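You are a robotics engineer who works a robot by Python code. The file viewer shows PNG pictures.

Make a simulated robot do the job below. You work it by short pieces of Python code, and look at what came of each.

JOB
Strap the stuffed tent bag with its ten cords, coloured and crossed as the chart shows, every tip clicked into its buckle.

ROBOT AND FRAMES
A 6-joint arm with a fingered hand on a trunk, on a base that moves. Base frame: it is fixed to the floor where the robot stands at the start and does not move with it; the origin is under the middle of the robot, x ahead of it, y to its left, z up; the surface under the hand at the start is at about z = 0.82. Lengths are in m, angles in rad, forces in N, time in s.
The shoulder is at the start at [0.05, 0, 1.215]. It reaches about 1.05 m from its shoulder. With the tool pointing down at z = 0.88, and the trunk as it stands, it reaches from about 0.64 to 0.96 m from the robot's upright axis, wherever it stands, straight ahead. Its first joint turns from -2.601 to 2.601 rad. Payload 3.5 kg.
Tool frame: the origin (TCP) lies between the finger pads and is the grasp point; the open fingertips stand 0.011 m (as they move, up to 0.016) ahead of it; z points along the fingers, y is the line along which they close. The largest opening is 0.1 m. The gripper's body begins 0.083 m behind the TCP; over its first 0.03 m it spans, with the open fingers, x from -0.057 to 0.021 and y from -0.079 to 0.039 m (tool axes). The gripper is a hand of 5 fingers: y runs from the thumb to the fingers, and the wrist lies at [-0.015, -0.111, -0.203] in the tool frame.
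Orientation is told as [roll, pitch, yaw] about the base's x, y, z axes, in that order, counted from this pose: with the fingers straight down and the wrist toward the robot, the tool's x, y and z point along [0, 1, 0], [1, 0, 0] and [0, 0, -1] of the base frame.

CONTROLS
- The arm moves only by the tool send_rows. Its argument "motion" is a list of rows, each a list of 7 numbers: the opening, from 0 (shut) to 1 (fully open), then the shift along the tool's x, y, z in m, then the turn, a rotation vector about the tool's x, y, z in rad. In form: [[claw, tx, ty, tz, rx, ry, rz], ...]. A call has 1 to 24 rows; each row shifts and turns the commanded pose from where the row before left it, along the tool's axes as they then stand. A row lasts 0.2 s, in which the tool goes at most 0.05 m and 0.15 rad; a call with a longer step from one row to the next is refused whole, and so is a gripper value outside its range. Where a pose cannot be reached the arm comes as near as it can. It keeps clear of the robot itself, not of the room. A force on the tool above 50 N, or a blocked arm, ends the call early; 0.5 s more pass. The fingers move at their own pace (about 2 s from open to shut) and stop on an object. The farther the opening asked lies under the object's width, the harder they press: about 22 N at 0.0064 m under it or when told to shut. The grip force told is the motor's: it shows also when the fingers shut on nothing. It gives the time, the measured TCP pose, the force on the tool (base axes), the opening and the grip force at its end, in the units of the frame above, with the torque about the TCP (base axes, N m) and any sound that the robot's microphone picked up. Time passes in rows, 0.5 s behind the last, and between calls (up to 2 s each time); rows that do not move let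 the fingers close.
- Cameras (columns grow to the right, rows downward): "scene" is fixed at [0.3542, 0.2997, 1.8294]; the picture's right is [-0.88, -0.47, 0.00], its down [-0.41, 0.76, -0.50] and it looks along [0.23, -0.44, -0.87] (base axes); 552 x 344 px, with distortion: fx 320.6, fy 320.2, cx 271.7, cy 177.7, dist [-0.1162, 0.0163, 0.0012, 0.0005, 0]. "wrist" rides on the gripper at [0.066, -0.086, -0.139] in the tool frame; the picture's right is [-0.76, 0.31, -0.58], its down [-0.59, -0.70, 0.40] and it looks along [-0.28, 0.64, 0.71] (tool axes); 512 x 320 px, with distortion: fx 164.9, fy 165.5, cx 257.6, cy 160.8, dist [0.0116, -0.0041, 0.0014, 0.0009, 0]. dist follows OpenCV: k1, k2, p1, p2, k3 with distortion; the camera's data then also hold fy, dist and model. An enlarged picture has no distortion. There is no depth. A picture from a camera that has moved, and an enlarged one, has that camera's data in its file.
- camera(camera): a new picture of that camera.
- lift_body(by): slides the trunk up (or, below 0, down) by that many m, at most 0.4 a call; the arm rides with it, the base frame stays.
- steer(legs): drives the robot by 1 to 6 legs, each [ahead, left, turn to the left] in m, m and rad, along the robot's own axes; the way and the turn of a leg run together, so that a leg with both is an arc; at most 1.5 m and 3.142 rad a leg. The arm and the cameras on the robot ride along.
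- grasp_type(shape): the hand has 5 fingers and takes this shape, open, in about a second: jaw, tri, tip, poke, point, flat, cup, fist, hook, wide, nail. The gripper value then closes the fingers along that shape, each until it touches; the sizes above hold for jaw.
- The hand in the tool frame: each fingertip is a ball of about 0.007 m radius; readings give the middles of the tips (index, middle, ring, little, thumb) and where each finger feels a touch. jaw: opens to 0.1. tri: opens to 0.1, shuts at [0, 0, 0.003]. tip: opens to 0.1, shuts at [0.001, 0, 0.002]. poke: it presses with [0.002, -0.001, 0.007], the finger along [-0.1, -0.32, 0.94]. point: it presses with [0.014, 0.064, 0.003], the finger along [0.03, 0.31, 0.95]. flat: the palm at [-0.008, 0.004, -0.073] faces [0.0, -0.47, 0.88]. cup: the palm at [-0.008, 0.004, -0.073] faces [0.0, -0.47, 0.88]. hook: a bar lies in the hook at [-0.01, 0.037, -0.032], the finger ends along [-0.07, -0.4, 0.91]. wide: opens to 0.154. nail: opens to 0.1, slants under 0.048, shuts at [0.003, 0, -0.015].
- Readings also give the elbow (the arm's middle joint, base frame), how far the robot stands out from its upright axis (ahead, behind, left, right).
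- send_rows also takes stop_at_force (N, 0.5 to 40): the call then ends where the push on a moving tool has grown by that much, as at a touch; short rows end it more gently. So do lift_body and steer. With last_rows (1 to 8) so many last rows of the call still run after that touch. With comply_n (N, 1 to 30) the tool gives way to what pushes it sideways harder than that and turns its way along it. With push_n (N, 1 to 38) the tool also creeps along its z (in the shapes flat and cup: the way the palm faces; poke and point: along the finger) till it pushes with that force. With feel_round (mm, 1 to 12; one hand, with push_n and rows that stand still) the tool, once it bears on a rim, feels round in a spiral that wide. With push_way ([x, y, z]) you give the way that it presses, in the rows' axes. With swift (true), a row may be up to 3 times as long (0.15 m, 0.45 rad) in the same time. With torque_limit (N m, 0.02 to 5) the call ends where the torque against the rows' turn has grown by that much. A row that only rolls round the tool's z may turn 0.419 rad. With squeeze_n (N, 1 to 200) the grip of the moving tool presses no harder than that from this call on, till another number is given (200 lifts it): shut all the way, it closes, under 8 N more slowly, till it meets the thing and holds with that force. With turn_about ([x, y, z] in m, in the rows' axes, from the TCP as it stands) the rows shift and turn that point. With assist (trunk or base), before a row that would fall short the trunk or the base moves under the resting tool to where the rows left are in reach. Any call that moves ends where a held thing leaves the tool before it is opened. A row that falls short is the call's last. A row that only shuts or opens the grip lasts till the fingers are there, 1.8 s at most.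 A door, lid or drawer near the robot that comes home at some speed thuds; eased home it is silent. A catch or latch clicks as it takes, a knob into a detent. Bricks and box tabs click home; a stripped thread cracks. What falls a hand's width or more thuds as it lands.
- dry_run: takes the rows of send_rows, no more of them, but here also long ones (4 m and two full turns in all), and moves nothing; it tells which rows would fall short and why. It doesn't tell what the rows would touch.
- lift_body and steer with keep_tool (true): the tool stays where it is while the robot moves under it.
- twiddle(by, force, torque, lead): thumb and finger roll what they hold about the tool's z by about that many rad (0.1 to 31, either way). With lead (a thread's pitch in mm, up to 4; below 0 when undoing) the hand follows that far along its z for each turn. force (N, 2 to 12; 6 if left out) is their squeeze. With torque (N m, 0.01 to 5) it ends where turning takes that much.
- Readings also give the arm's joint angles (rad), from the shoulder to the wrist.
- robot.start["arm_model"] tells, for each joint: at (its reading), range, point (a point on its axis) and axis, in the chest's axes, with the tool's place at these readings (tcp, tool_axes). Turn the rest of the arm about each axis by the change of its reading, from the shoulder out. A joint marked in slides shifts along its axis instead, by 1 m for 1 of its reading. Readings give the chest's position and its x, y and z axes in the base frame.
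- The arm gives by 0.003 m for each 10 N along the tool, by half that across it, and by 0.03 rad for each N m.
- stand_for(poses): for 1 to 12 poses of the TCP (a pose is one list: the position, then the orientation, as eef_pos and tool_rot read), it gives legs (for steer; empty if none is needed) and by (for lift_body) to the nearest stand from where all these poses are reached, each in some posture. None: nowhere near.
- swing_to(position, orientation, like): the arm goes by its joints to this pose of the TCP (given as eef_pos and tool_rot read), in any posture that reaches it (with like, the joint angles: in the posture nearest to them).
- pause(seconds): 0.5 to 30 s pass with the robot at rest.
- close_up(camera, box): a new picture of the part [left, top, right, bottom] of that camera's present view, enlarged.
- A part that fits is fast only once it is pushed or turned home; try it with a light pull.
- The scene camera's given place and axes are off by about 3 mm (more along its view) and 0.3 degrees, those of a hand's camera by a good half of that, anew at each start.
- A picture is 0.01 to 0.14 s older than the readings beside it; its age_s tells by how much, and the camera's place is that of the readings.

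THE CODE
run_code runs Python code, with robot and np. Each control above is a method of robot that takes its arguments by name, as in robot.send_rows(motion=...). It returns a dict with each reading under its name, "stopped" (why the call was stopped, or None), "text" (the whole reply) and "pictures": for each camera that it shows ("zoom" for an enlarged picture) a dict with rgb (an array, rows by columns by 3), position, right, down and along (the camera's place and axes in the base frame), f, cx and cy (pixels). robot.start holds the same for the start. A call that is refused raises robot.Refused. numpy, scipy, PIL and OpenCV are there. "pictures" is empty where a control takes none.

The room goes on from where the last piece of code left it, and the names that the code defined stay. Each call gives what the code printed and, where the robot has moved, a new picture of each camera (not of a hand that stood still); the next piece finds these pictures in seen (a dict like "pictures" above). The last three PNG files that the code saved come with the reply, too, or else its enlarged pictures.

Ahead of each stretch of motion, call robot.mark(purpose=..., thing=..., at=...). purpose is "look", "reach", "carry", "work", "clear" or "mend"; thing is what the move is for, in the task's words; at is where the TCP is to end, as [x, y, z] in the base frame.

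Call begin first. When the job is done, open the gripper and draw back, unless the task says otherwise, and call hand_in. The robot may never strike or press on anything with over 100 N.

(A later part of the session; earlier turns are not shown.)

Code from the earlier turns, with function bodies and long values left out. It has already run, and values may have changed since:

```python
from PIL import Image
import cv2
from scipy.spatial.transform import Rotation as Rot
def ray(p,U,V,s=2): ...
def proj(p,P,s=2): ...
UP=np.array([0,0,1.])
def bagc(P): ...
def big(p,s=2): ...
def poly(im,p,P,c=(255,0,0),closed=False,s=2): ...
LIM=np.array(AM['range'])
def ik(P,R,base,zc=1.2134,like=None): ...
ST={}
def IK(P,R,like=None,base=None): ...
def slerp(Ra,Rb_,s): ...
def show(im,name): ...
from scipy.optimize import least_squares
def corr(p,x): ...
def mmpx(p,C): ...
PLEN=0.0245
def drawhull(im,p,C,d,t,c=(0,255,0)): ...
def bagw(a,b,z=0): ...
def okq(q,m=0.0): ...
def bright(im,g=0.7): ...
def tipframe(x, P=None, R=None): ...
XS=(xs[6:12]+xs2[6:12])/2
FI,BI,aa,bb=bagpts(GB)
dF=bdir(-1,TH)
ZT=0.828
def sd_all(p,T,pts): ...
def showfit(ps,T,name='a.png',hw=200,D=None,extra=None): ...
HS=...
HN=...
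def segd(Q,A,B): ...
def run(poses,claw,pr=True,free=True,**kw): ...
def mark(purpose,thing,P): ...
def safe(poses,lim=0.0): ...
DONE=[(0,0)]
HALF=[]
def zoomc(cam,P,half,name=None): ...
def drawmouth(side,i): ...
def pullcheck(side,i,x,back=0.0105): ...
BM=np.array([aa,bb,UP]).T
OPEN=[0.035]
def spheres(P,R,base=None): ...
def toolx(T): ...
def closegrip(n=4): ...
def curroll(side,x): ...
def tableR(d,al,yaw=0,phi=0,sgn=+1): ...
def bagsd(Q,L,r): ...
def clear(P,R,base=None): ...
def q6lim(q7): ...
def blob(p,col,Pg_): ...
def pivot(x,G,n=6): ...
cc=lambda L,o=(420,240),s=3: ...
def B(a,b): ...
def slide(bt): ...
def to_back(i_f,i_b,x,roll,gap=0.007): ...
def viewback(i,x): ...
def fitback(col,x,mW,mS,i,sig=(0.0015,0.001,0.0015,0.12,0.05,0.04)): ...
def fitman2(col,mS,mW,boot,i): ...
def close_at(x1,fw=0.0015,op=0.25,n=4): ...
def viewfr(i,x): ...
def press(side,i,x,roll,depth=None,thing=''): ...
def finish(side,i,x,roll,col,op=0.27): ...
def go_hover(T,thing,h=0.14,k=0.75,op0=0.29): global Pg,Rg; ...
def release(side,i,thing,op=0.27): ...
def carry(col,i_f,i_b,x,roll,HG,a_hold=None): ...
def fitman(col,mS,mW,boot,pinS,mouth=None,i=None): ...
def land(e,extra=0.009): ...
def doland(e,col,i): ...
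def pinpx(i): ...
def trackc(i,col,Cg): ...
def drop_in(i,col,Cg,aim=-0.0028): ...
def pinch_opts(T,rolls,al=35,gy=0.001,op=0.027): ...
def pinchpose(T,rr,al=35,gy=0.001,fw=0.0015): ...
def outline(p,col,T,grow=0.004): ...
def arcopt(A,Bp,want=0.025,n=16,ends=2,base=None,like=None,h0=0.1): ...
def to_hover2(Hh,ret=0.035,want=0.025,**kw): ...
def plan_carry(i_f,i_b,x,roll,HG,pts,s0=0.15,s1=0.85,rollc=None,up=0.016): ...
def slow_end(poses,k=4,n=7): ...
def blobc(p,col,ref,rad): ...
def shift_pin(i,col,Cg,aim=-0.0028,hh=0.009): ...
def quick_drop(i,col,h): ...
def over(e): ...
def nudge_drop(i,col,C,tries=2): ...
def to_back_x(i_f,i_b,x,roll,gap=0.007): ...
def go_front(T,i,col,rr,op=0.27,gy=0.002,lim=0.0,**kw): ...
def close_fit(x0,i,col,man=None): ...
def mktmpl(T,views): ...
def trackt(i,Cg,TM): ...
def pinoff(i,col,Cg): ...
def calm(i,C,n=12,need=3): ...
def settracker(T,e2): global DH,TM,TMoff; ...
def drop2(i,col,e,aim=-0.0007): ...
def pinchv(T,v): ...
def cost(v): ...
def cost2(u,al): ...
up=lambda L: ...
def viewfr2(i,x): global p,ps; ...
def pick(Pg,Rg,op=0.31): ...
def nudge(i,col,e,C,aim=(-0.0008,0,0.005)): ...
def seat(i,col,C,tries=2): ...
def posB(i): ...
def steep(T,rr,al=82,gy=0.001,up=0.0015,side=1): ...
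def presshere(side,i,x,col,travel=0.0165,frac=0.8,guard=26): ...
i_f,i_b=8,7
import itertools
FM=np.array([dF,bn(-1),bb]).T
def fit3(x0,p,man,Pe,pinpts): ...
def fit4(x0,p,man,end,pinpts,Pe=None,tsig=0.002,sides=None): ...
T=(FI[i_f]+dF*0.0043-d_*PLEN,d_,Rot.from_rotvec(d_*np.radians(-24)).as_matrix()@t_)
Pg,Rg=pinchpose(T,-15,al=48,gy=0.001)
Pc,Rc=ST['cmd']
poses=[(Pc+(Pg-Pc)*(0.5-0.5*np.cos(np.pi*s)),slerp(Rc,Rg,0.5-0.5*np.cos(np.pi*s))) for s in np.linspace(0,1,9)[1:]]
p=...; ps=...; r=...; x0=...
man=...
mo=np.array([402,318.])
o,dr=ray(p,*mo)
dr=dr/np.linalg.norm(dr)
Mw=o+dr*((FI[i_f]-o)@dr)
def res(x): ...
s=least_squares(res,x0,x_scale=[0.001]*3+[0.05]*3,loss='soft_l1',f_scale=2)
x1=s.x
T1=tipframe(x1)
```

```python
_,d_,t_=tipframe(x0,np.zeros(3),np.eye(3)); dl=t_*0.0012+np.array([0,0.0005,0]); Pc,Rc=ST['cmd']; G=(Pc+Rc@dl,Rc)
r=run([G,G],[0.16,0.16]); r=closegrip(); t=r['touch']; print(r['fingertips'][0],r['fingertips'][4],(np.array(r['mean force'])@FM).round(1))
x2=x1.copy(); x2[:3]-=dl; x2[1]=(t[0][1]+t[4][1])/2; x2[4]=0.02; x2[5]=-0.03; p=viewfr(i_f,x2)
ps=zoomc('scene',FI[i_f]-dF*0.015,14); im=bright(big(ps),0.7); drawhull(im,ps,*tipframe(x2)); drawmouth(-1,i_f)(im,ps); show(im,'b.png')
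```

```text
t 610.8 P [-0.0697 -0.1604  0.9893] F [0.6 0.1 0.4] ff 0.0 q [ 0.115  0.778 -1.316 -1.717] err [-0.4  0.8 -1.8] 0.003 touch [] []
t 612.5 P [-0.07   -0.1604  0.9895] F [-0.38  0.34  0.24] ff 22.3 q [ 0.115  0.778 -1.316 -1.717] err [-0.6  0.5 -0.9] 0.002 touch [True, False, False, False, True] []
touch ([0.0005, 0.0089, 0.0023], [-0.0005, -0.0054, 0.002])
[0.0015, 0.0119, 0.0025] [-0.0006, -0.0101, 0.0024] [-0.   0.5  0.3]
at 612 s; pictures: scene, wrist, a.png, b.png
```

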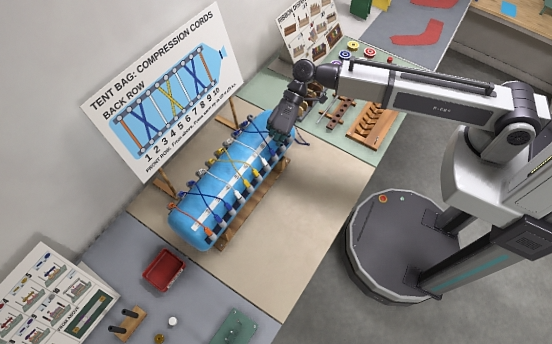

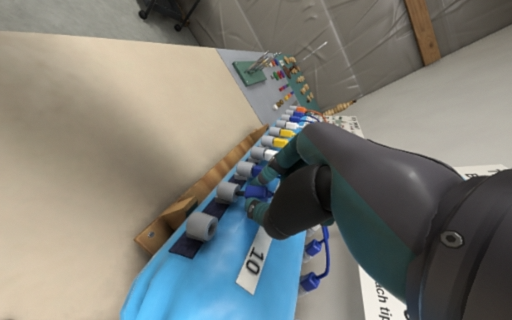

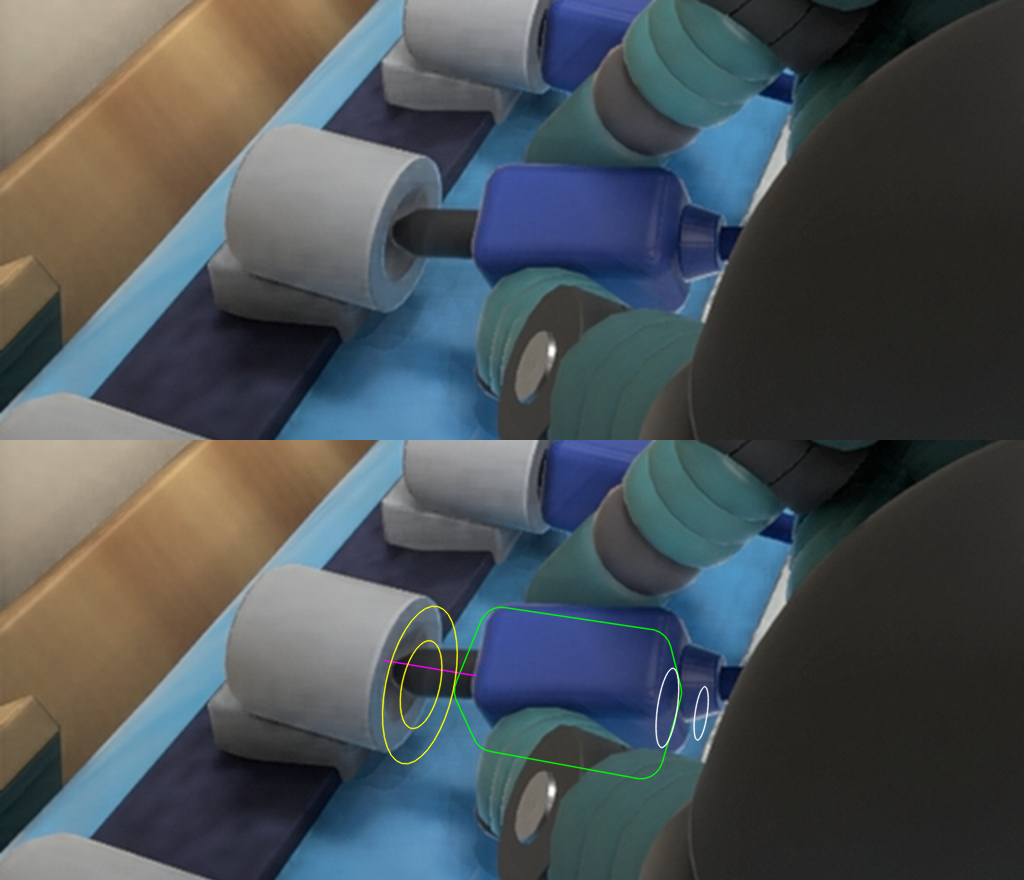

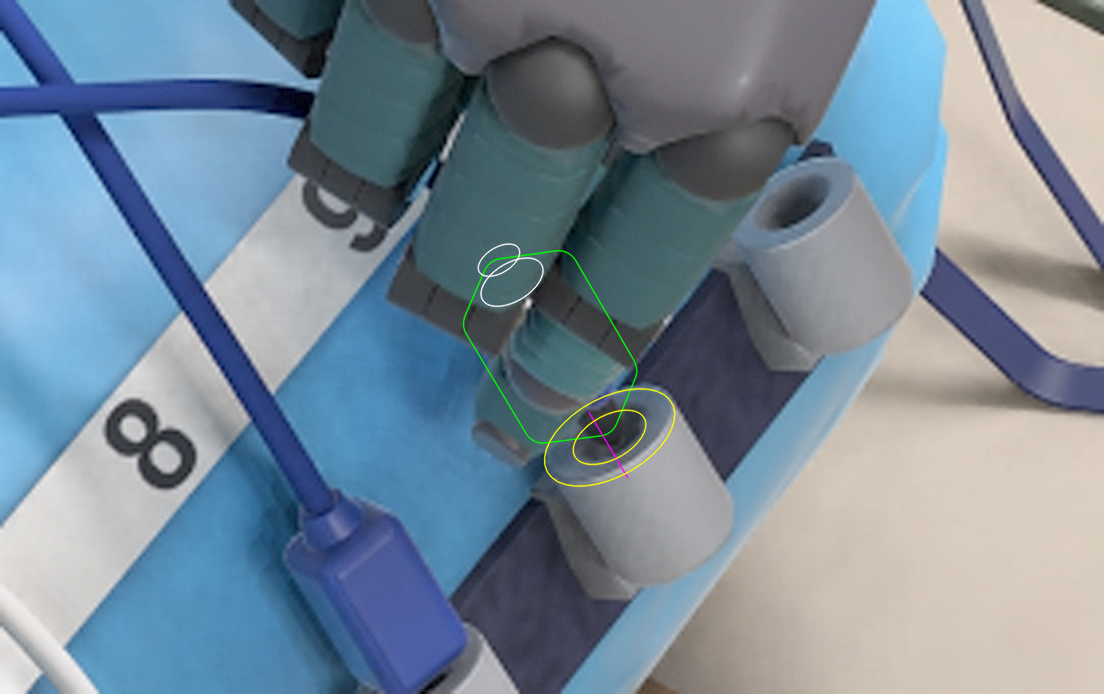

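```python
man=[(u,v+100) for u,v in[(472,245),(476,220),(486,185),(497,168),(515,163),(570,166),(625,168),(668,169),(683,185),(690,205),(689,285),(680,307),(660,312),(480,268),(492,285)]]
x3=fit4(x2,p,man,(393,332),[(420,333),(470,335),(735,344)],tsig=0.003)
o,dr=ray(p,406,334); dr=dr/np.linalg.norm(dr); Mw=o+dr*((FI[i_f]-o)@dr); T3=tipframe(x3)
print('mouth off',((Mw-FI[i_f])@FM*1000).round(1),'pin',(T3[0]+T3[1]*PLEN-Mw)@FM*1000,T3[1]@FM,np.degrees(curroll(-1,x3)))
showfit([p,ps],T3,'a.png',hw=260,extra=drawmouth(-1,i_f))
pz=zoomc('scene',FI[i_f]-dF*0.004,6); im=bright(big(pz),0.55); im=cv2.resize(im[290:470,480:680],None,fx=4,fy=4,interpolation=cv2.INTER_CUBIC); show(im,'b.png'); print((proj(pz,T3[0]+T3[1]*PLEN)-[480,290])*4,(proj(pz,T3[0]+T3[1]*0.017)-[480,290])*4)
```

```text
rms 0.74 [-0.8  3.4 -0.8] [130.1   7.8  -7.6] sd [0.3 0.4 0.7 1.3 0.9 2.4] grip [ 3.  -1.2 -1.4]
mouth off [ 1.8  1.2 -0.1] pin [ 2.0714 -0.5151  0.4502] [ 0.9875 -0.0715 -0.1403] -22.689547829745045
[432.1269 506.8893] [330.3936 354.9237]
at 612 s; pictures: a.png, b.png
```

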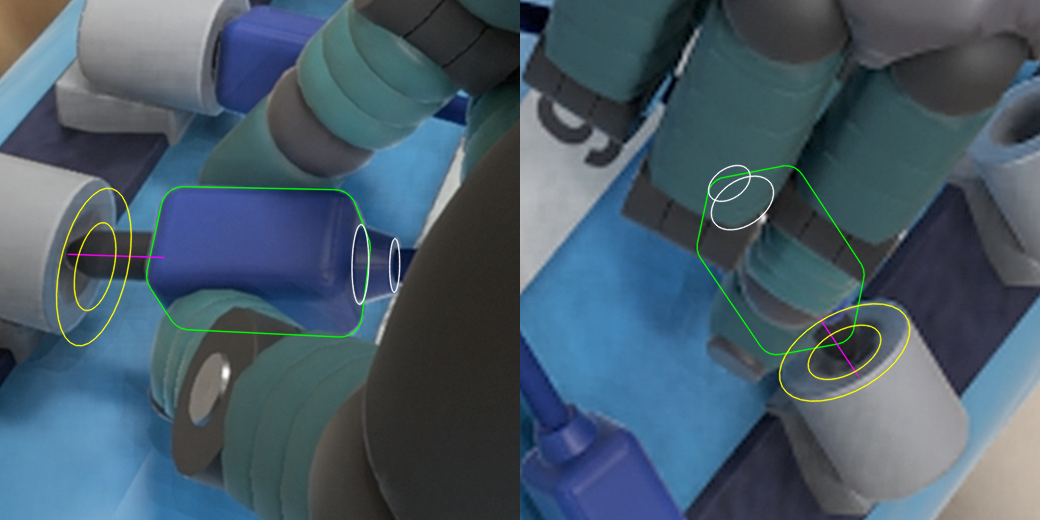

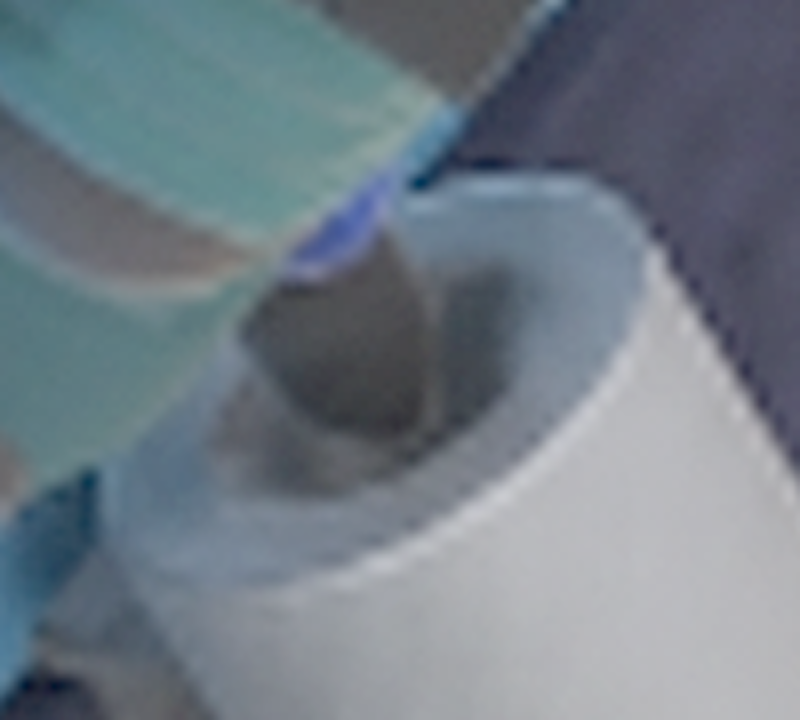

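```python
P0,Rc=ST['cmd']; C,d,t=tipframe(x3,P0,Rc); E=C+d*PLEN; w=np.cross(d,dF); lat=FM@np.array([0,0.0005,-0.0004])
def rotE(f): Q=Rot.from_rotvec(w*f).as_matrix(); return E+Q@(P0-E)+lat*f,Q@Rc
P1,R1=rotE(1.0)
mark('work','press blue tip into front buckle 9',P1+dF*0.010)
r=run([rotE(0.5),(P1+dF*0.001,R1),(P1+dF*0.003,R1),(P1+dF*0.005,R1),(P1+dF*0.005,R1),(P1+dF*0.005,R1)],0,free=False,stop_at_force=12)
print(r['stopped'],(np.array(r.get('mean force',r['ft_force']))@FM).round(1),r['fingertips'][0],r['fingertips'][4]); p=viewfr(i_f,x3)
```

```text
t 613.8 P [-0.0699 -0.1649  0.9876] F [1.34 0.99 5.08] ff 22.2 q [ 0.112  0.916 -1.302 -1.709] err [ 1.1 -0.5  2.3] 0.004 touch [True, False, False, False, True] []
None [-5.   1.5  1.1] [0.0003, 0.0117, 0.0034] [-0.0026, -0.0102, 0.0024]
at 614 s; pictures: scene, wrist, a.png
```

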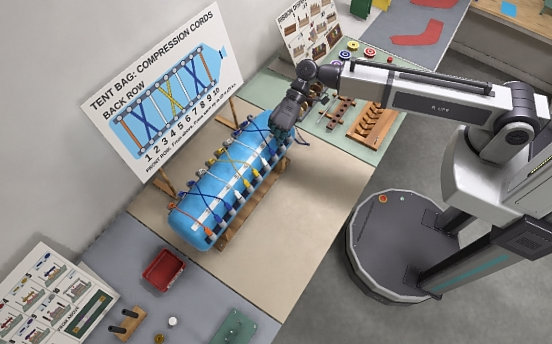

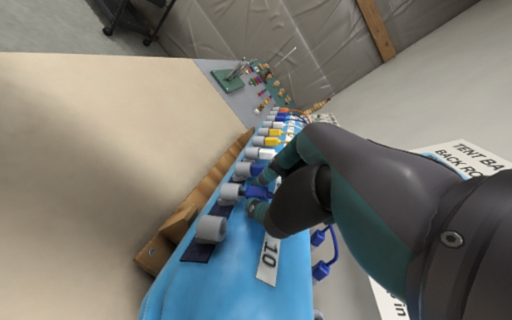

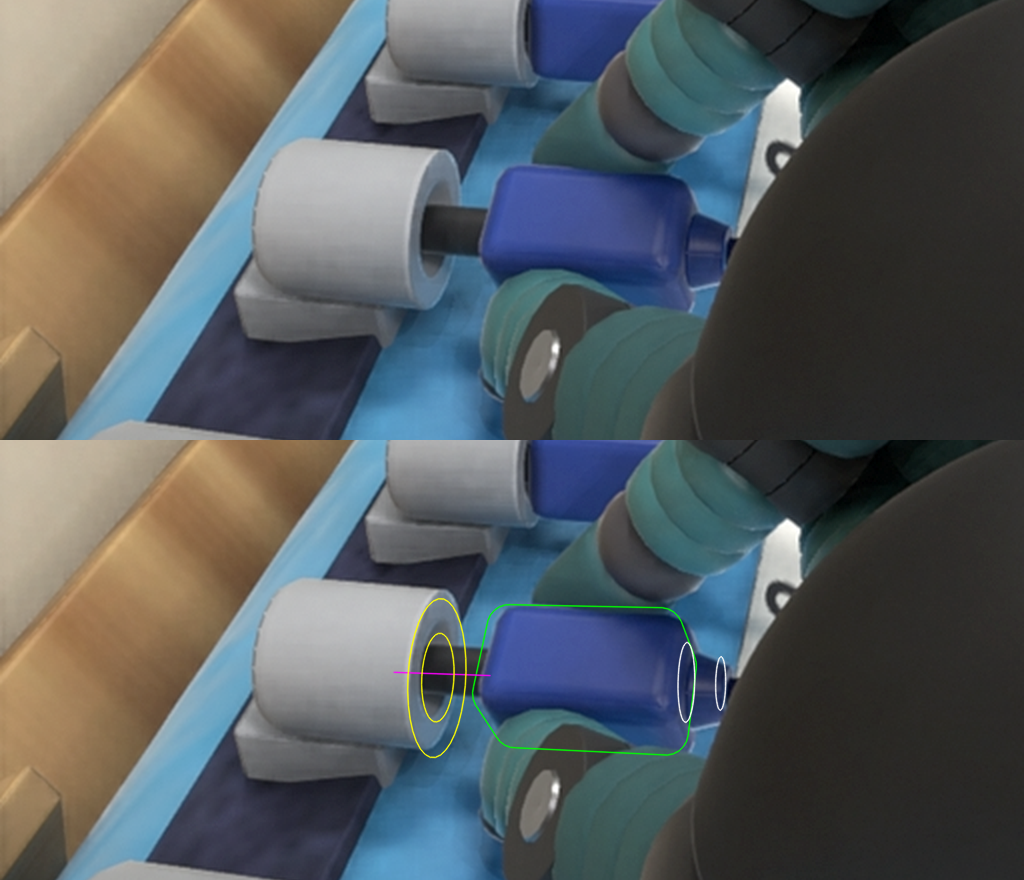

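```python
P0,Rc=ST['cmd']; lat=FM@np.array([0,0.0002,0.0002])
r=run([(P0+lat+dF*s,Rc) for s in(0.003,0.006,0.009,0.0125,0.0125,0.0125)],0,free=False,stop_at_force=20)
print(r['stopped'],r.get('heard'),(np.array(r.get('mean force',r['ft_force']))@FM).round(1),r['fingertips'][0],r['fingertips'][4]); p=viewfr(i_f,x3)
```

```text
t 615.4 P [-0.0752 -0.1637  0.9794] F [ 6.73  1.77 11.62] ff 21.9 q [ 0.106  0.923 -1.288 -1.717] err [2.3 0.3 4.8] 0.006 touch [True, False, False, False, True] ['heard: snap']
None snap [-13.3   0.2   2.4] [0.0018, 0.0128, 0.0028] [-0.0039, -0.0083, 0.0026]
at 615 s; pictures: scene, wrist, a.png
```

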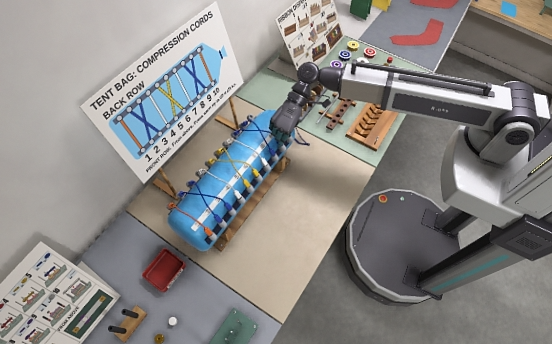

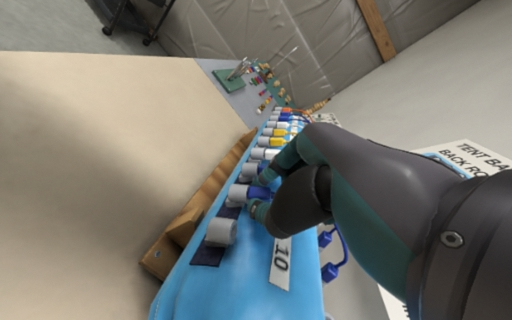

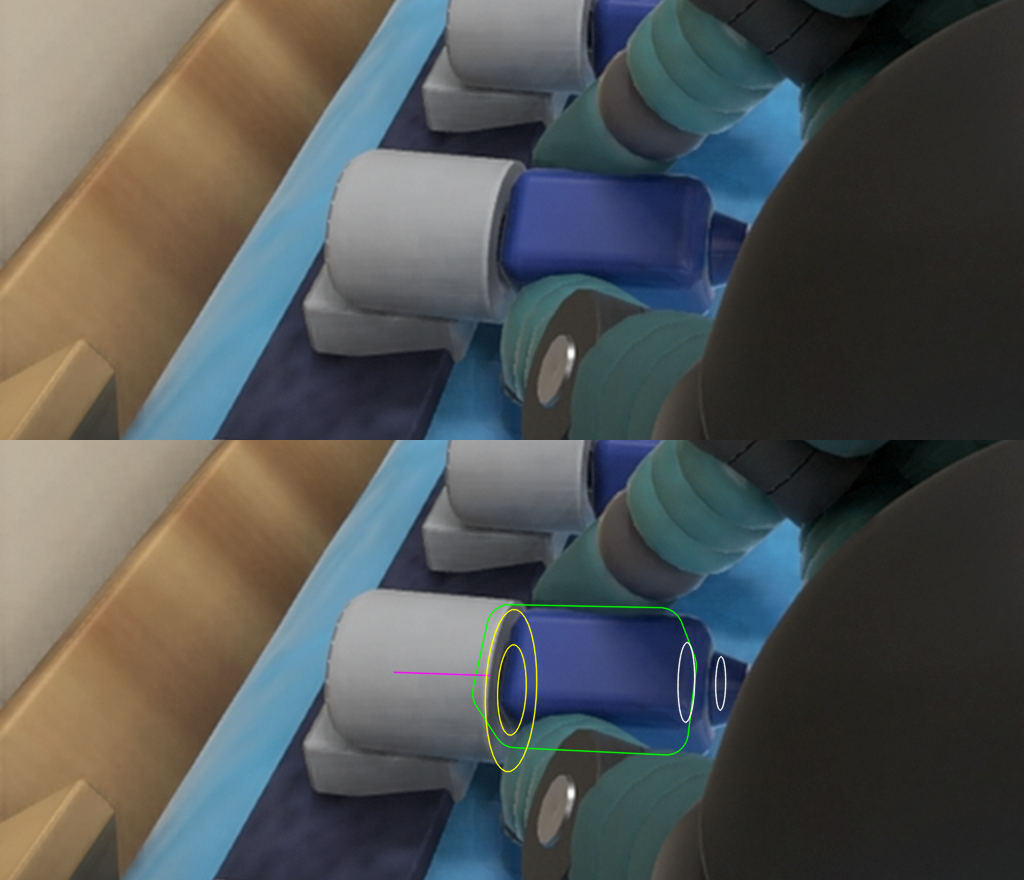

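```python
f=pullcheck(-1,i_f,x3,0.0125)
if f>1.5:
    release(-1,i_f,'blue',0.27); HALF.clear(); DONE.append((8,7)); p=viewfr(i_f,x3)
```

```text
pull: pin [10.6  1.  -0.3] F [3.2 3.3 1.2] None
t 618.6 P [-0.0727 -0.1642  0.9833] F [-0.9   0.32 -0.03] ff 0.1 q [ 0.11   0.909 -1.3   -1.709] err [-1.4  0.3 -2.1] 0.004 touch [False, False, False, False, True] []
at 619 s; pictures: scene, wrist, a.png
```

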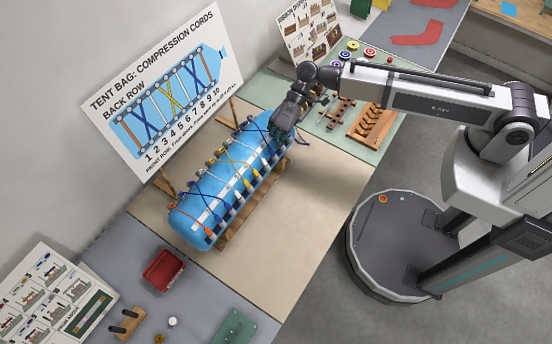

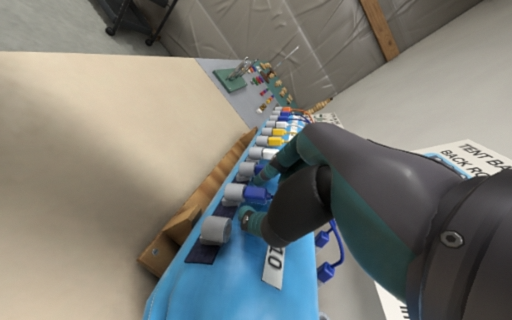

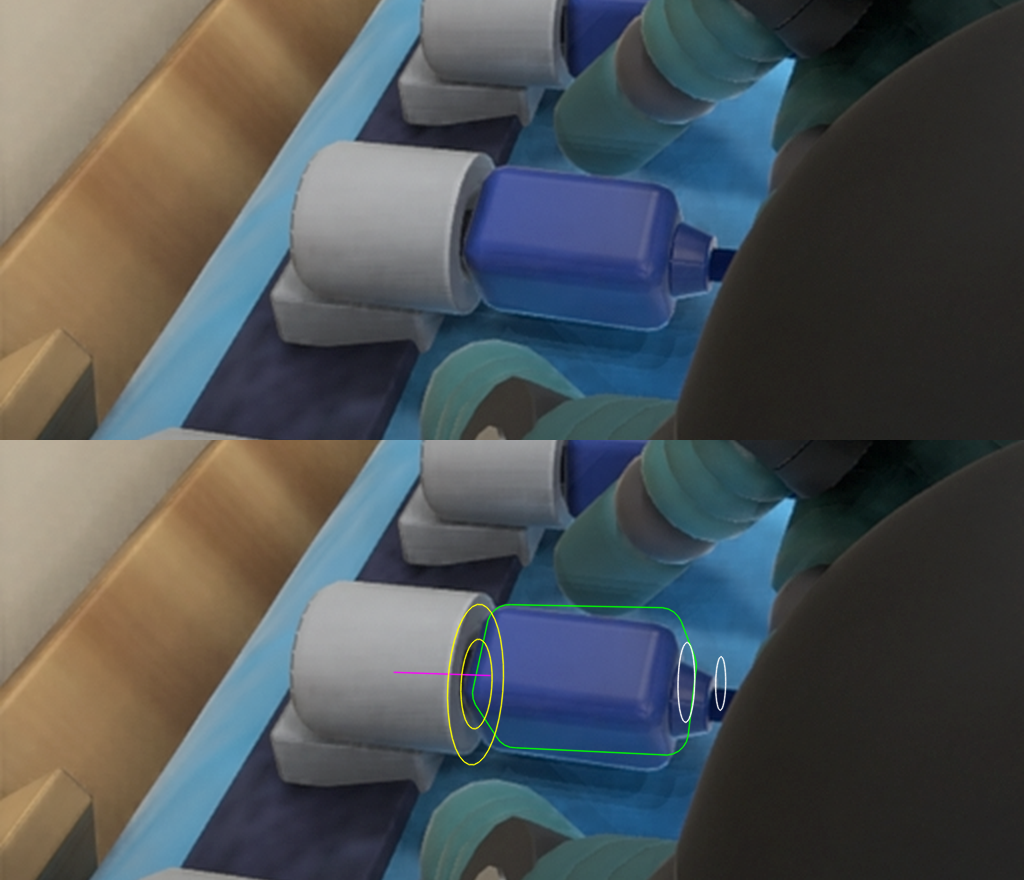

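```python
print(bagc(np.array([0.746,-0.432,0.828])),bagc(np.array([0.852,-0.236,0.828])),BM,LIM,ST['base'],ST['zc'])
ps=zoomc('scene',bagw(0.07,-0.28,0.85),40); show(bright(big(ps),0.85),'a.png')
```

```text
[ 0.0661 -0.3186  0.828 ] [ 0.1522 -0.1131  0.828 ] [[ 0.9951  0.0988  0.    ]
 [-0.0988  0.9951  0.    ]
 [ 0.      0.      1.    ]] [[-2.5656  2.5656]
 [ 0.6632  2.4085]
 [ 0.      0.    ]
 [ 0.      0.3316]
 [-2.8623  2.8623]
 [-2.0071  2.0071]
 [-3.002   3.002 ]] [-0.0143 -0.5081 -0.0002] 1.2136
at 619 s; pictures: a.png
```

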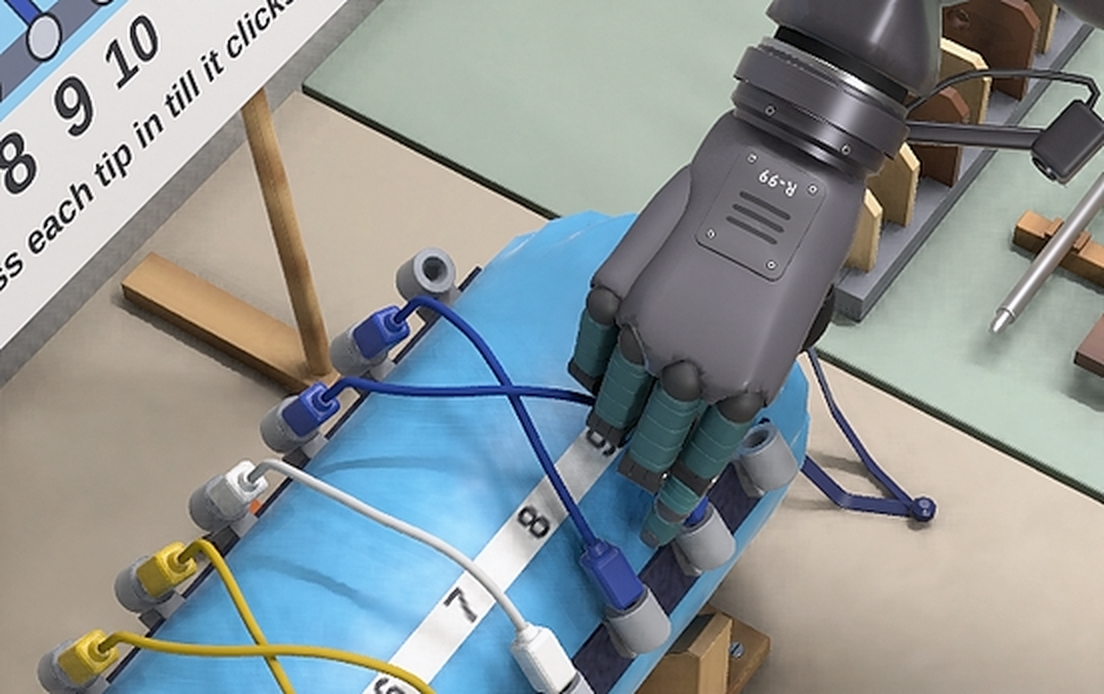

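```python
print(HN,HS)
ps=zoomc('scene',bagw(0.05,-0.45,0.87),55); im=bright(big(ps),0.85)
for b in(-0.37,-0.42,-0.47,-0.52): poly(im,ps,[bagw(a,b,0.8213) for a in np.linspace(-0.2,0.3,11)],(255,0,0))
for a in(-0.1,0,0.1,0.2): poly(im,ps,[bagw(a,b,0.8213) for b in np.linspace(-0.65,-0.3,11)],(255,255,0))
show(im,'a.png')
```

```text
['itip', 'imid', 'iknuck', 'ttip', 'tIP', 'tmid', 'tbase', 'mid', 'ring', 'little', 'curl', 'palm1', 'palm2', 'palm3', 'flange', 'fore', 'wrist', 'cam', 'b1', 'b2', 'b3', 'b4', 'b5', 'b6'] [[ 0.     0.024  0.003  0.007]
 [ 0.003  0.031 -0.025  0.01 ]
 [ 0.008  0.028 -0.07   0.014]
 [ 0.    -0.025  0.003  0.007]
 [ 0.    -0.038 -0.018  0.01 ]
 [ 0.003 -0.048 -0.05   0.016]
 [ 0.005 -0.055 -0.085  0.02 ]
 [-0.012  0.022 -0.035  0.011]
 [-0.028  0.02  -0.04   0.011]
 [-0.045  0.016 -0.05   0.011]
 [-0.02  -0.012 -0.042  0.012]
 [-0.04   0.01  -0.085  0.02 ]
 [ 0.     0.005 -0.09   0.022]
 [-0.018 -0.025 -0.105  0.036]
 [-0.015 -0.06  -0.135  0.036]
 [-0.015 -0.085 -0.168  0.04 ]
 [-0.015 -0.111 -0.203  0.053]
 [ 0.069 -0.092 -0.146  0.022]]
at 619 s; pictures: a.png
```

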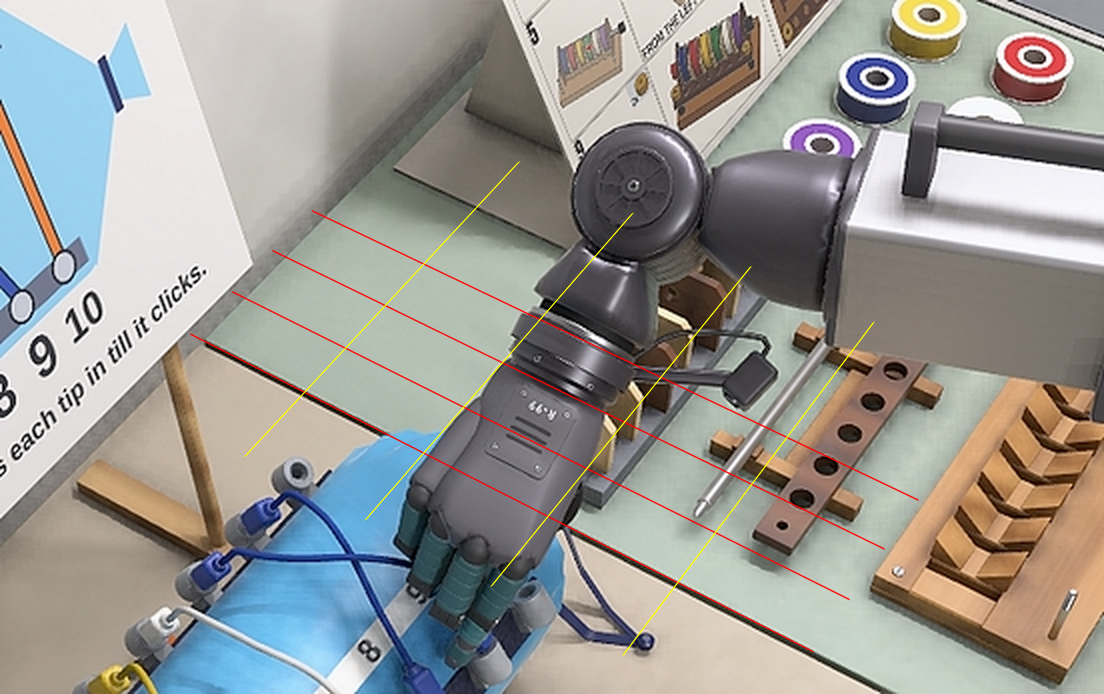

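```python
_clear3=clear
def clear(P,R,base=None):
    D=_clear3(P,R,base); S,rad=spheres(P,R,base); Q=bagc(S)
    def put(k,v): v=v-rad; D[k]=(float(v.min()),HN[int(v.argmin())])
    def box(lo,hi): return np.linalg.norm(np.maximum(np.maximum(np.array(lo)-Q,Q-np.array(hi)),0),axis=1)
    put('rack',box((-0.03,-0.68,0.8),(0.075,-0.40,0.92)))
    put('neck',np.minimum(segd(Q,(0,-0.25,0.917),np.array((0,-0.29,0.915)))-0.016,segd(Q,(0,-0.305,0.913),np.array((0,-0.315,0.912)))-0.03))
    return D
s0=robot.start['pictures']['scene']; print(s0.keys())
im=np.array(Image.fromarray(np.asarray(s0['rgb']).astype(np.uint8)).crop((250,70,370,160)).resize((1080,810),Image.LANCZOS)); show(im,'a.png')
def pj(Pw):
    p=corr(dict(s0),XS) if False else s0
    Rc=np.array([p['right'],p['down'],p['along']]); X=(np.atleast_2d(Pw)-np.array(p['position']))@Rc.T
    uv,_=cv2.projectPoints(X.astype(float),np.zeros(3),np.zeros(3),np.array([[320.6,0,271.7],[0,320.2,177.7],[0,0,1]]),np.array([-0.1162,0.0163,0.0012,0.0005,0])); return (uv[:,0]+0.5-[250,70])*9
for z in(0.8213,0.92):
    q=pj(np.array([bagw(a,b,z) for a,b in((-0.03,-0.68),(0.075,-0.68),(0.075,-0.4),(-0.03,-0.4))])); cv2.polylines(im,[q.astype(np.int32)],True,(255,0,0),1)
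for c in((0,-0.31,0.913),(0,-0.28,0.915),(0.075,-0.296,0.828)): cv2.circle(im,tuple(pj(bagw(*c))[0].astype(int)),5,(255,255,0),1)
show(im,'a.png')
```

```text
dict_keys(['position', 'right', 'down', 'along', 'f', 'cx', 'cy', 'fy', 'dist', 'model', 'age_s', 'rgb'])
at 619 s; pictures: a.png
```

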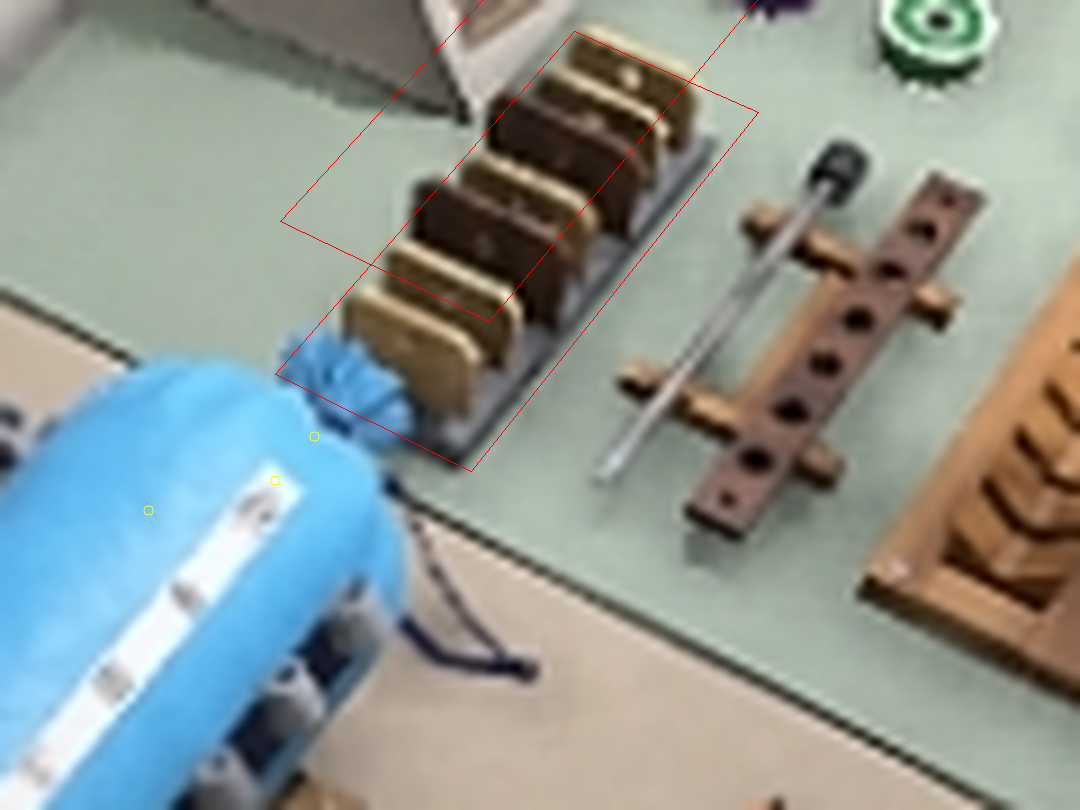

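```python
def clear(P,R,base=None):
    D=_clear3(P,R,base); S,rad=spheres(P,R,base); Q=bagc(S)
    def put(k,v): v=v-rad; D[k]=(float(v.min()),HN[int(v.argmin())])
    def box(lo,hi): return np.linalg.norm(np.maximum(np.maximum(np.array(lo)-Q,Q-np.array(hi)),0),axis=1)
    put('rack',box((-0.03,-0.68,0.8),(0.075,-0.40,0.89)))
    Qm=Q.copy(); Qm[:,1]=-Q[:,1]; e=np.where(Q[:,1]<-0.2,bagsd(Qm,0.29,0.06),1.0)
    put('neck',np.minimum.reduce([e,segd(Q,(0,-0.27,0.917),(0,-0.32,0.915))-0.018,segd(Q,(0,-0.335,0.913),(0,-0.34,0.912))-0.036]))
    return D
dO=np.array([-0.48,-0.88,0]); dO/=np.linalg.norm(dO); CO=np.array([0.746,-0.432,ZT])-dO*PLEN; print(bagc(CO),dO@BM)
def gpose(C,d,al,yaw=0,phi=0,sgn=-1):
    R=tableR(d,np.radians(al),np.radians(yaw),np.radians(phi),sgn); return np.r_[C[:2],0.8298]-R@np.array([0.0007,0.001,0.0028]),R
OPEN[0]=0.028; res=[]
for bs in((-0.683,-0.469),(-0.683,-0.40),(-0.683,-0.30),(-0.683,-0.56)):
  base=B(*bs)
  for al,yaw,phi in itertools.product((-55,-45,-35,-25,-15),(-10,0,10),(-20,-10,0,10)):
    P,R=gpose(CO,dO,al,yaw,phi); q=IK(P,R,base=base,like=np.array([0,1.2,0,0.2,0.5,-1,0.5]))
    if not okq(q): continue
    D=clear(P,R,base); D.pop('table'); m=min(D.items(),key=lambda kv:kv[1][0]); res.append((round(m[1][0]*1000,1),bs,(al,yaw,phi),m[0],m[1][1],round(clear(P,R,base)['table'][0]*1000,1),q[[0,1,3,4,5,6]].round(2)))
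res.sort(key=lambda z:-z[0]); print(len(res))
for z in [z for z in res if z[1]==(-0.683,-0.469)][:12]: print(z)
print()
for z in [z for z in res if z[1]==(-0.683,-0.469) and z[2][1]==0 and abs(z[2][2])<=10][:12]: print(z)
print()
for z in res[:8]: print(z)
```

```text
[ 0.0756 -0.2961  0.828 ] [-0.3898 -0.9209  0.    ]
240
(1.8, (-0.683, -0.469), (-15, 10, -20), 'neck', 'tbase', -5.5, array([-0.07,  1.33,  0.21,  0.09, -0.97,  0.48]))
(-2.6, (-0.683, -0.469), (-15, 0, -20), 'neck', 'palm3', -5.5, array([-0.08,  1.33,  0.2 ,  0.01, -0.95,  0.71]))
(-8.7, (-0.683, -0.469), (-25, 10, -20), 'neck', 'tbase', -5.6, array([-0.02,  1.31,  0.19,  0.27, -0.89,  0.43]))
(-10.2, (-0.683, -0.469), (-15, -10, -20), 'neck', 'palm3', -5.5, array([-0.1 ,  1.33,  0.19, -0.08, -0.96,  0.94]))
(-11.6, (-0.683, -0.469), (-15, 10, -10), 'neck', 'palm3', -2.3, array([-0.09,  1.3 ,  0.18,  0.01, -0.78,  0.52]))
(-11.7, (-0.683, -0.469), (-25, 0, -20), 'neck', 'palm3', -5.6, array([-0.04,  1.3 ,  0.18,  0.17, -0.84,  0.68]))
(-16.9, (-0.683, -0.469), (-35, 10, -20), 'neck', 'tbase', -5.7, array([ 0.02,  1.27,  0.18,  0.47, -0.81,  0.36]))
(-18.4, (-0.683, -0.469), (-55, 0, 10), 'neck', 'palm3', -6.9, array([-0.  ,  1.05,  0.13,  2.11, -0.29, -1.18]))
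(-18.5, (-0.683, -0.469), (-15, 0, -10), 'neck', 'palm3', -2.3, array([-0.12,  1.3 ,  0.17, -0.14, -0.79,  0.8 ]))
(-22.4, (-0.683, -0.469), (-45, 10, -20), 'neck', 'tbase', -5.8, array([ 0.05,  1.23,  0.18,  0.7 , -0.76,  0.26]))
(-22.4, (-0.683, -0.469), (-25, -10, -20), 'neck', 'palm3', -5.6, array([-0.07,  1.3 ,  0.17,  0.04, -0.82,  0.94]))
(-22.5, (-0.683, -0.469), (-35, 0, -20), 'neck', 'tbase', -5.7, array([-0.01,  1.26,  0.17,  0.36, -0.73,  0.61]))

(-18.4, (-0.683, -0.469), (-55, 0, 10), 'neck', 'palm3', -6.9, array([-0.  ,  1.05,  0.13,  2.11, -0.29, -1.18]))
(-18.5, (-0.683, -0.469), (-15, 0, -10), 'neck', 'palm3', -2.3, array([-0.12,  1.3 ,  0.17, -0.14, -0.79,  0.8 ]))
(-27.5, (-0.683, -0.469), (-55, 0, 0), 'neck', 'tbase', -9.7, array([ 0.01,  1.1 ,  0.13,  1.49, -0.3 , -0.48]))
(-27.5, (-0.683, -0.469), (-25, 0, -10), 'neck', 'palm3', -2.4, array([-0.07,  1.27,  0.16,  0.05, -0.66,  0.73]))
(-33.8, (-0.683, -0.469), (-35, 0, -10), 'neck', 'tbase', -2.4, array([-0.04,  1.23,  0.14,  0.29, -0.54,  0.59]))
(-34.0, (-0.683, -0.469), (-15, 0, 0), 'neck', 'palm3', 1.1, array([-0.15,  1.27,  0.15, -0.35, -0.63,  0.95]))
(-35.5, (-0.683, -0.469), (-55, 0, -10), 'neck', 'tbase', -12.1, array([ 0.03,  1.13,  0.14,  1.09, -0.41,  0.03]))
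(-36.7, (-0.683, -0.469), (-45, 0, 10), 'neck', 'palm3', -3.0, array([-0.04,  1.1 ,  0.12,  1.56, -0.13, -0.73]))
(-36.8, (-0.683, -0.469), (-45, 0, 0), 'neck', 'tbase', 0.9, array([-0.02,  1.15,  0.12,  0.8 , -0.27,  0.11]))
(-40.5, (-0.683, -0.469), (-45, 0, -10), 'neck', 'tbase', -2.5, array([-0.  ,  1.19,  0.14,  0.64, -0.45,  0.36]))
(-43.4, (-0.683, -0.469), (-25, 0, 0), 'neck', 'palm3', 1.0, array([-0.11,  1.23,  0.14, -0.14, -0.48,  0.86]))
(-44.1, (-0.683, -0.469), (-35, 0, 0), 'neck', 'palm3', 0.9, array([-0.06,  1.19,  0.13,  0.2 , -0.34,  0.62]))

(1.8, (-0.683, -0.469), (-15, 10, -20), 'neck', 'tbase', -5.5, array([-0.07,  1.33,  0.21,  0.09, -0.97,  0.48]))
(1.8, (-0.683, -0.4), (-15, 10, -20), 'neck', 'tbase', -5.5, array([ 0.04,  1.33,  0.2 ,  0.14, -0.97,  0.36]))
(1.8, (-0.683, -0.3), (-15, 10, -20), 'neck', 'tbase', -5.5, array([ 0.19,  1.33,  0.2 ,  0.2 , -1.  ,  0.18]))
(1.8, (-0.683, -0.56), (-15, 10, -20), 'neck', 'tbase', -5.5, array([-0.2 ,  1.34,  0.23,  0.03, -0.96,  0.64]))
(-2.6, (-0.683, -0.469), (-15, 0, -20), 'neck', 'palm3', -5.5, array([-0.08,  1.33,  0.2 ,  0.01, -0.95,  0.71]))
(-2.6, (-0.683, -0.4), (-15, 0, -20), 'neck', 'palm3', -5.5, array([ 0.02,  1.33,  0.19,  0.05, -0.95,  0.58]))
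(-2.6, (-0.683, -0.3), (-15, 0, -20), 'neck', 'palm3', -5.5, array([ 0.18,  1.33,  0.19,  0.12, -0.97,  0.4 ]))
(-2.6, (-0.683, -0.56), (-15, 0, -20), 'neck', 'palm3', -5.5, array([-0.21,  1.34,  0.22, -0.05, -0.96,  0.86]))
at 619 s; pictures: none, as the robot has not moved
```

```python
dL=bagw(0.3,0.954,0)-bagw(0,0,0); dL/=np.linalg.norm(dL); CL=np.array([0.852,-0.236,ZT])-dL*PLEN
res=[]; base=B(-0.683,-0.469); OPEN[0]=0.026
for nm,C_,d_ in(('R',CO,dO),('L',CL,dL)):
  for sgn in(-1,1):
    for al,yaw,phi in itertools.product((-40,-30,-20,-10,0,10,20,30,45),(-25,-12,0,12,25),(-20,-10,0,10,20)):
        P,R=gpose(C_,d_,al,yaw,phi,sgn); P=P+UP*0.00025*abs(phi)
        D=clear(P,R,base); tb=D.pop('table')[0]; m=min(D.items(),key=lambda kv:kv[1][0])
        if m[1][0]<-0.004: continue
        qs=[ik(P,R,base,ST['zc']),]; q=qs[0]; w=lambda t:(t+np.pi)%(2*np.pi)-np.pi
        res.append((round(m[1][0]*1000,1),nm,sgn,(al,yaw,phi),m[0],m[1][1],round(tb*1000,1),q[[0,1,3,4,5,6]].round(2),okq(q)))
res.sort(key=lambda z:-z[0]); print(len(res))
for z in res[:30]: print(z)
print()
for z in [z for z in res if abs(z[3][2])<=10 and abs(z[3][1])<=12][:20]: print(z)
```

```text
71
(21.6, 'R', 1, (-40, 25, -20), 'neck', 'little', -0.5, array([ 0.04,  1.28,  0.44,  0.75, -2.25, -3.07]), False)
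(13.8, 'R', 1, (-40, 25, -10), 'neck', 'little', 0.6, array([ 0.04,  1.3 ,  0.41,  0.68, -2.13,  3.09]), False)
(13.8, 'R', 1, (-30, 12, -20), 'neck', 'iknuck', -0.6, array([ 0.04,  1.3 ,  0.42,  0.76, -2.14, -2.86]), False)
(13.5, 'R', 1, (-10, -12, -20), 'neck', 'imid', -0.8, array([ 0.04,  1.31,  0.39,  0.76, -2.  , -2.43]), False)
(13.0, 'R', 1, (-30, 25, -20), 'neck', 'little', -0.6, array([ 0.  ,  1.3 ,  0.44,  0.61, -2.26, -3.02]), False)
(12.0, 'R', 1, (-20, 0, -20), 'neck', 'iknuck', -0.7, array([ 0.04,  1.31,  0.4 ,  0.76, -2.06, -2.65]), False)
(12.0, 'R', 1, (0, -12, -20), 'neck', 'imid', -0.9, array([ 0.01,  1.32,  0.42,  0.67, -2.08, -2.34]), False)
(11.5, 'R', 1, (-40, 12, -20), 'neck', 'iknuck', -0.5, array([ 0.08,  1.27,  0.41,  0.89, -2.11, -2.93]), False)
(11.5, 'R', 1, (-10, 0, -20), 'neck', 'ring', -0.8, array([ 0.01,  1.32,  0.42,  0.65, -2.11, -2.57]), False)
(11.4, 'R', 1, (20, -25, -20), 'neck', 'imid', -1.2, array([-0.01,  1.31,  0.45,  0.65, -2.15, -2.02]), False)
(11.3, 'R', 1, (-10, -25, -20), 'neck', 'imid', -0.8, array([ 0.07,  1.3 ,  0.36,  0.86, -1.85, -2.3 ]), False)
(11.2, 'R', 1, (-20, 12, -20), 'neck', 'little', -0.7, array([ 0.01,  1.31,  0.42,  0.64, -2.17, -2.79]), False)
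(11.0, 'R', 1, (0, -25, -20), 'neck', 'imid', -0.9, array([ 0.04,  1.31,  0.39,  0.78, -1.95, -2.2 ]), False)
(11.0, 'R', 1, (10, -25, -20), 'neck', 'imid', -1.1, array([ 0.02,  1.31,  0.42,  0.71, -2.05, -2.1 ]), False)
(10.8, 'R', 1, (10, -12, -20), 'neck', 'imid', -1.1, array([-0.02,  1.32,  0.44,  0.58, -2.16, -2.27]), False)
(10.1, 'R', 1, (0, 0, -20), 'neck', 'ring', -0.9, array([-0.03,  1.32,  0.43,  0.54, -2.18, -2.5 ]), False)
(9.3, 'L', 1, (0, 12, 20), 'buckle', 'flange', -0.0, array([-0.3 ,  1.39,  0.34, -0.15, -1.13,  0.54]), False)
(7.6, 'R', 1, (-40, 25, 0), 'neck', 'little', 1.8, array([ 0.04,  1.32,  0.38,  0.62, -2.  ,  2.98]), False)
(7.5, 'L', 1, (0, 0, 20), 'buckle', 'flange', -0.0, array([-0.31,  1.39,  0.34, -0.21, -1.17,  0.78]), False)
(7.4, 'R', 1, (-20, -12, -20), 'neck', 'iknuck', -0.7, array([ 0.07,  1.3 ,  0.37,  0.86, -1.92, -2.52]), False)
(7.4, 'R', 1, (-10, -12, -10), 'neck', 'iknuck', 0.2, array([ 0.02,  1.33,  0.37,  0.64, -1.88, -2.47]), False)
(7.2, 'R', 1, (-10, 12, -20), 'neck', 'little', -0.8, array([-0.03,  1.32,  0.44,  0.51, -2.21, -2.74]), False)
(6.9, 'L', 1, (-10, 12, 20), 'cords', 'b2', 0.1, array([-0.34,  1.39,  0.36, -0.29, -1.21,  0.53]), False)
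(5.9, 'R', 1, (-30, 0, -20), 'neck', 'iknuck', -0.6, array([ 0.08,  1.29,  0.39,  0.87, -2.01, -2.73]), False)
(5.9, 'L', 1, (10, 25, 20), 'chart', 'fore', -0.1, array([-0.25,  1.38,  0.33,  0.08, -1.06,  0.27]), False)
(5.5, 'R', 1, (-20, 25, -20), 'neck', 'little', -0.7, array([-0.03,  1.32,  0.44,  0.48, -2.27, -2.98]), False)
(5.0, 'L', 1, (-10, 0, 20), 'cords', 'b2', 0.1, array([-0.34,  1.4 ,  0.37, -0.32, -1.28,  0.74]), False)
(5.0, 'L', 1, (0, 25, 20), 'blocks', 'cam', -0.0, array([-0.29,  1.39,  0.34, -0.08, -1.1 ,  0.29]), False)
(4.9, 'R', -1, (-10, 25, -20), 'neck', 'tmid', -0.1, array([-0.07,  1.35,  0.22,  0.11, -1.03,  0.17]), np.True_)
(4.6, 'R', 1, (-30, 25, -10), 'neck', 'little', 0.5, array([ 0.  ,  1.32,  0.41,  0.55, -2.12, -3.12]), False)

(7.4, 'R', 1, (-10, -12, -10), 'neck', 'iknuck', 0.2, array([ 0.02,  1.33,  0.37,  0.64, -1.88, -2.47]), False)
(4.6, 'R', 1, (-10, 0, -10), 'neck', 'ring', 0.2, array([-0.01,  1.34,  0.39,  0.55, -1.98, -2.62]), False)
(4.4, 'R', 1, (-40, 12, -10), 'neck', 'iknuck', 0.6, array([ 0.07,  1.29,  0.38,  0.8 , -2.  , -3.04]), False)
(4.3, 'R', 1, (-30, 12, -10), 'neck', 'iknuck', 0.5, array([ 0.04,  1.32,  0.38,  0.68, -2.01, -2.95]), False)
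(2.9, 'R', 1, (-20, 0, -10), 'neck', 'iknuck', 0.4, array([ 0.03,  1.33,  0.37,  0.66, -1.93, -2.72]), False)
(1.9, 'R', 1, (0, -12, -10), 'neck', 'iknuck', 0.1, array([-0.02,  1.34,  0.39,  0.55, -1.96, -2.37]), False)
(1.5, 'R', 1, (0, 0, -10), 'chart', 'fore', 0.1, array([-0.05,  1.34,  0.4 ,  0.44, -2.05, -2.54]), False)
(1.1, 'R', 1, (-20, -12, -10), 'neck', 'iknuck', 0.4, array([ 0.05,  1.32,  0.35,  0.74, -1.81, -2.58]), False)
(1.0, 'R', 1, (-20, 12, -10), 'neck', 'little', 0.4, array([-0.  ,  1.33,  0.39,  0.55, -2.04, -2.87]), False)
(0.1, 'R', 1, (-40, 12, 0), 'neck', 'iknuck', 1.8, array([ 0.06,  1.31,  0.35,  0.73, -1.87,  3.14]), False)
(-2.1, 'R', 1, (10, -12, -10), 'neck', 'iknuck', 0.0, array([-0.05,  1.34,  0.41,  0.47, -2.05, -2.28]), False)
(-2.3, 'R', 1, (-30, 0, -10), 'neck', 'iknuck', 0.5, array([ 0.06,  1.31,  0.36,  0.77, -1.89, -2.82]), False)
(-2.3, 'R', 1, (-10, 12, -10), 'neck', 'little', 0.2, array([-0.04,  1.34,  0.4 ,  0.43, -2.07, -2.79]), False)
(-2.6, 'R', 1, (-30, 12, 0), 'neck', 'iknuck', 1.7, array([ 0.03,  1.33,  0.35,  0.6 , -1.88, -3.04]), False)
(-3.9, 'R', 1, (-40, 0, -10), 'neck', 'iknuck', 0.6, array([ 0.1 ,  1.28,  0.35,  0.89, -1.86, -2.92]), False)
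(-3.9, 'R', 1, (-20, -12, 0), 'neck', 'palm1', 1.6, array([ 0.02,  1.34,  0.32,  0.64, -1.68, -2.62]), np.True_)
at 619 s; pictures: none, as the robot has not moved
```

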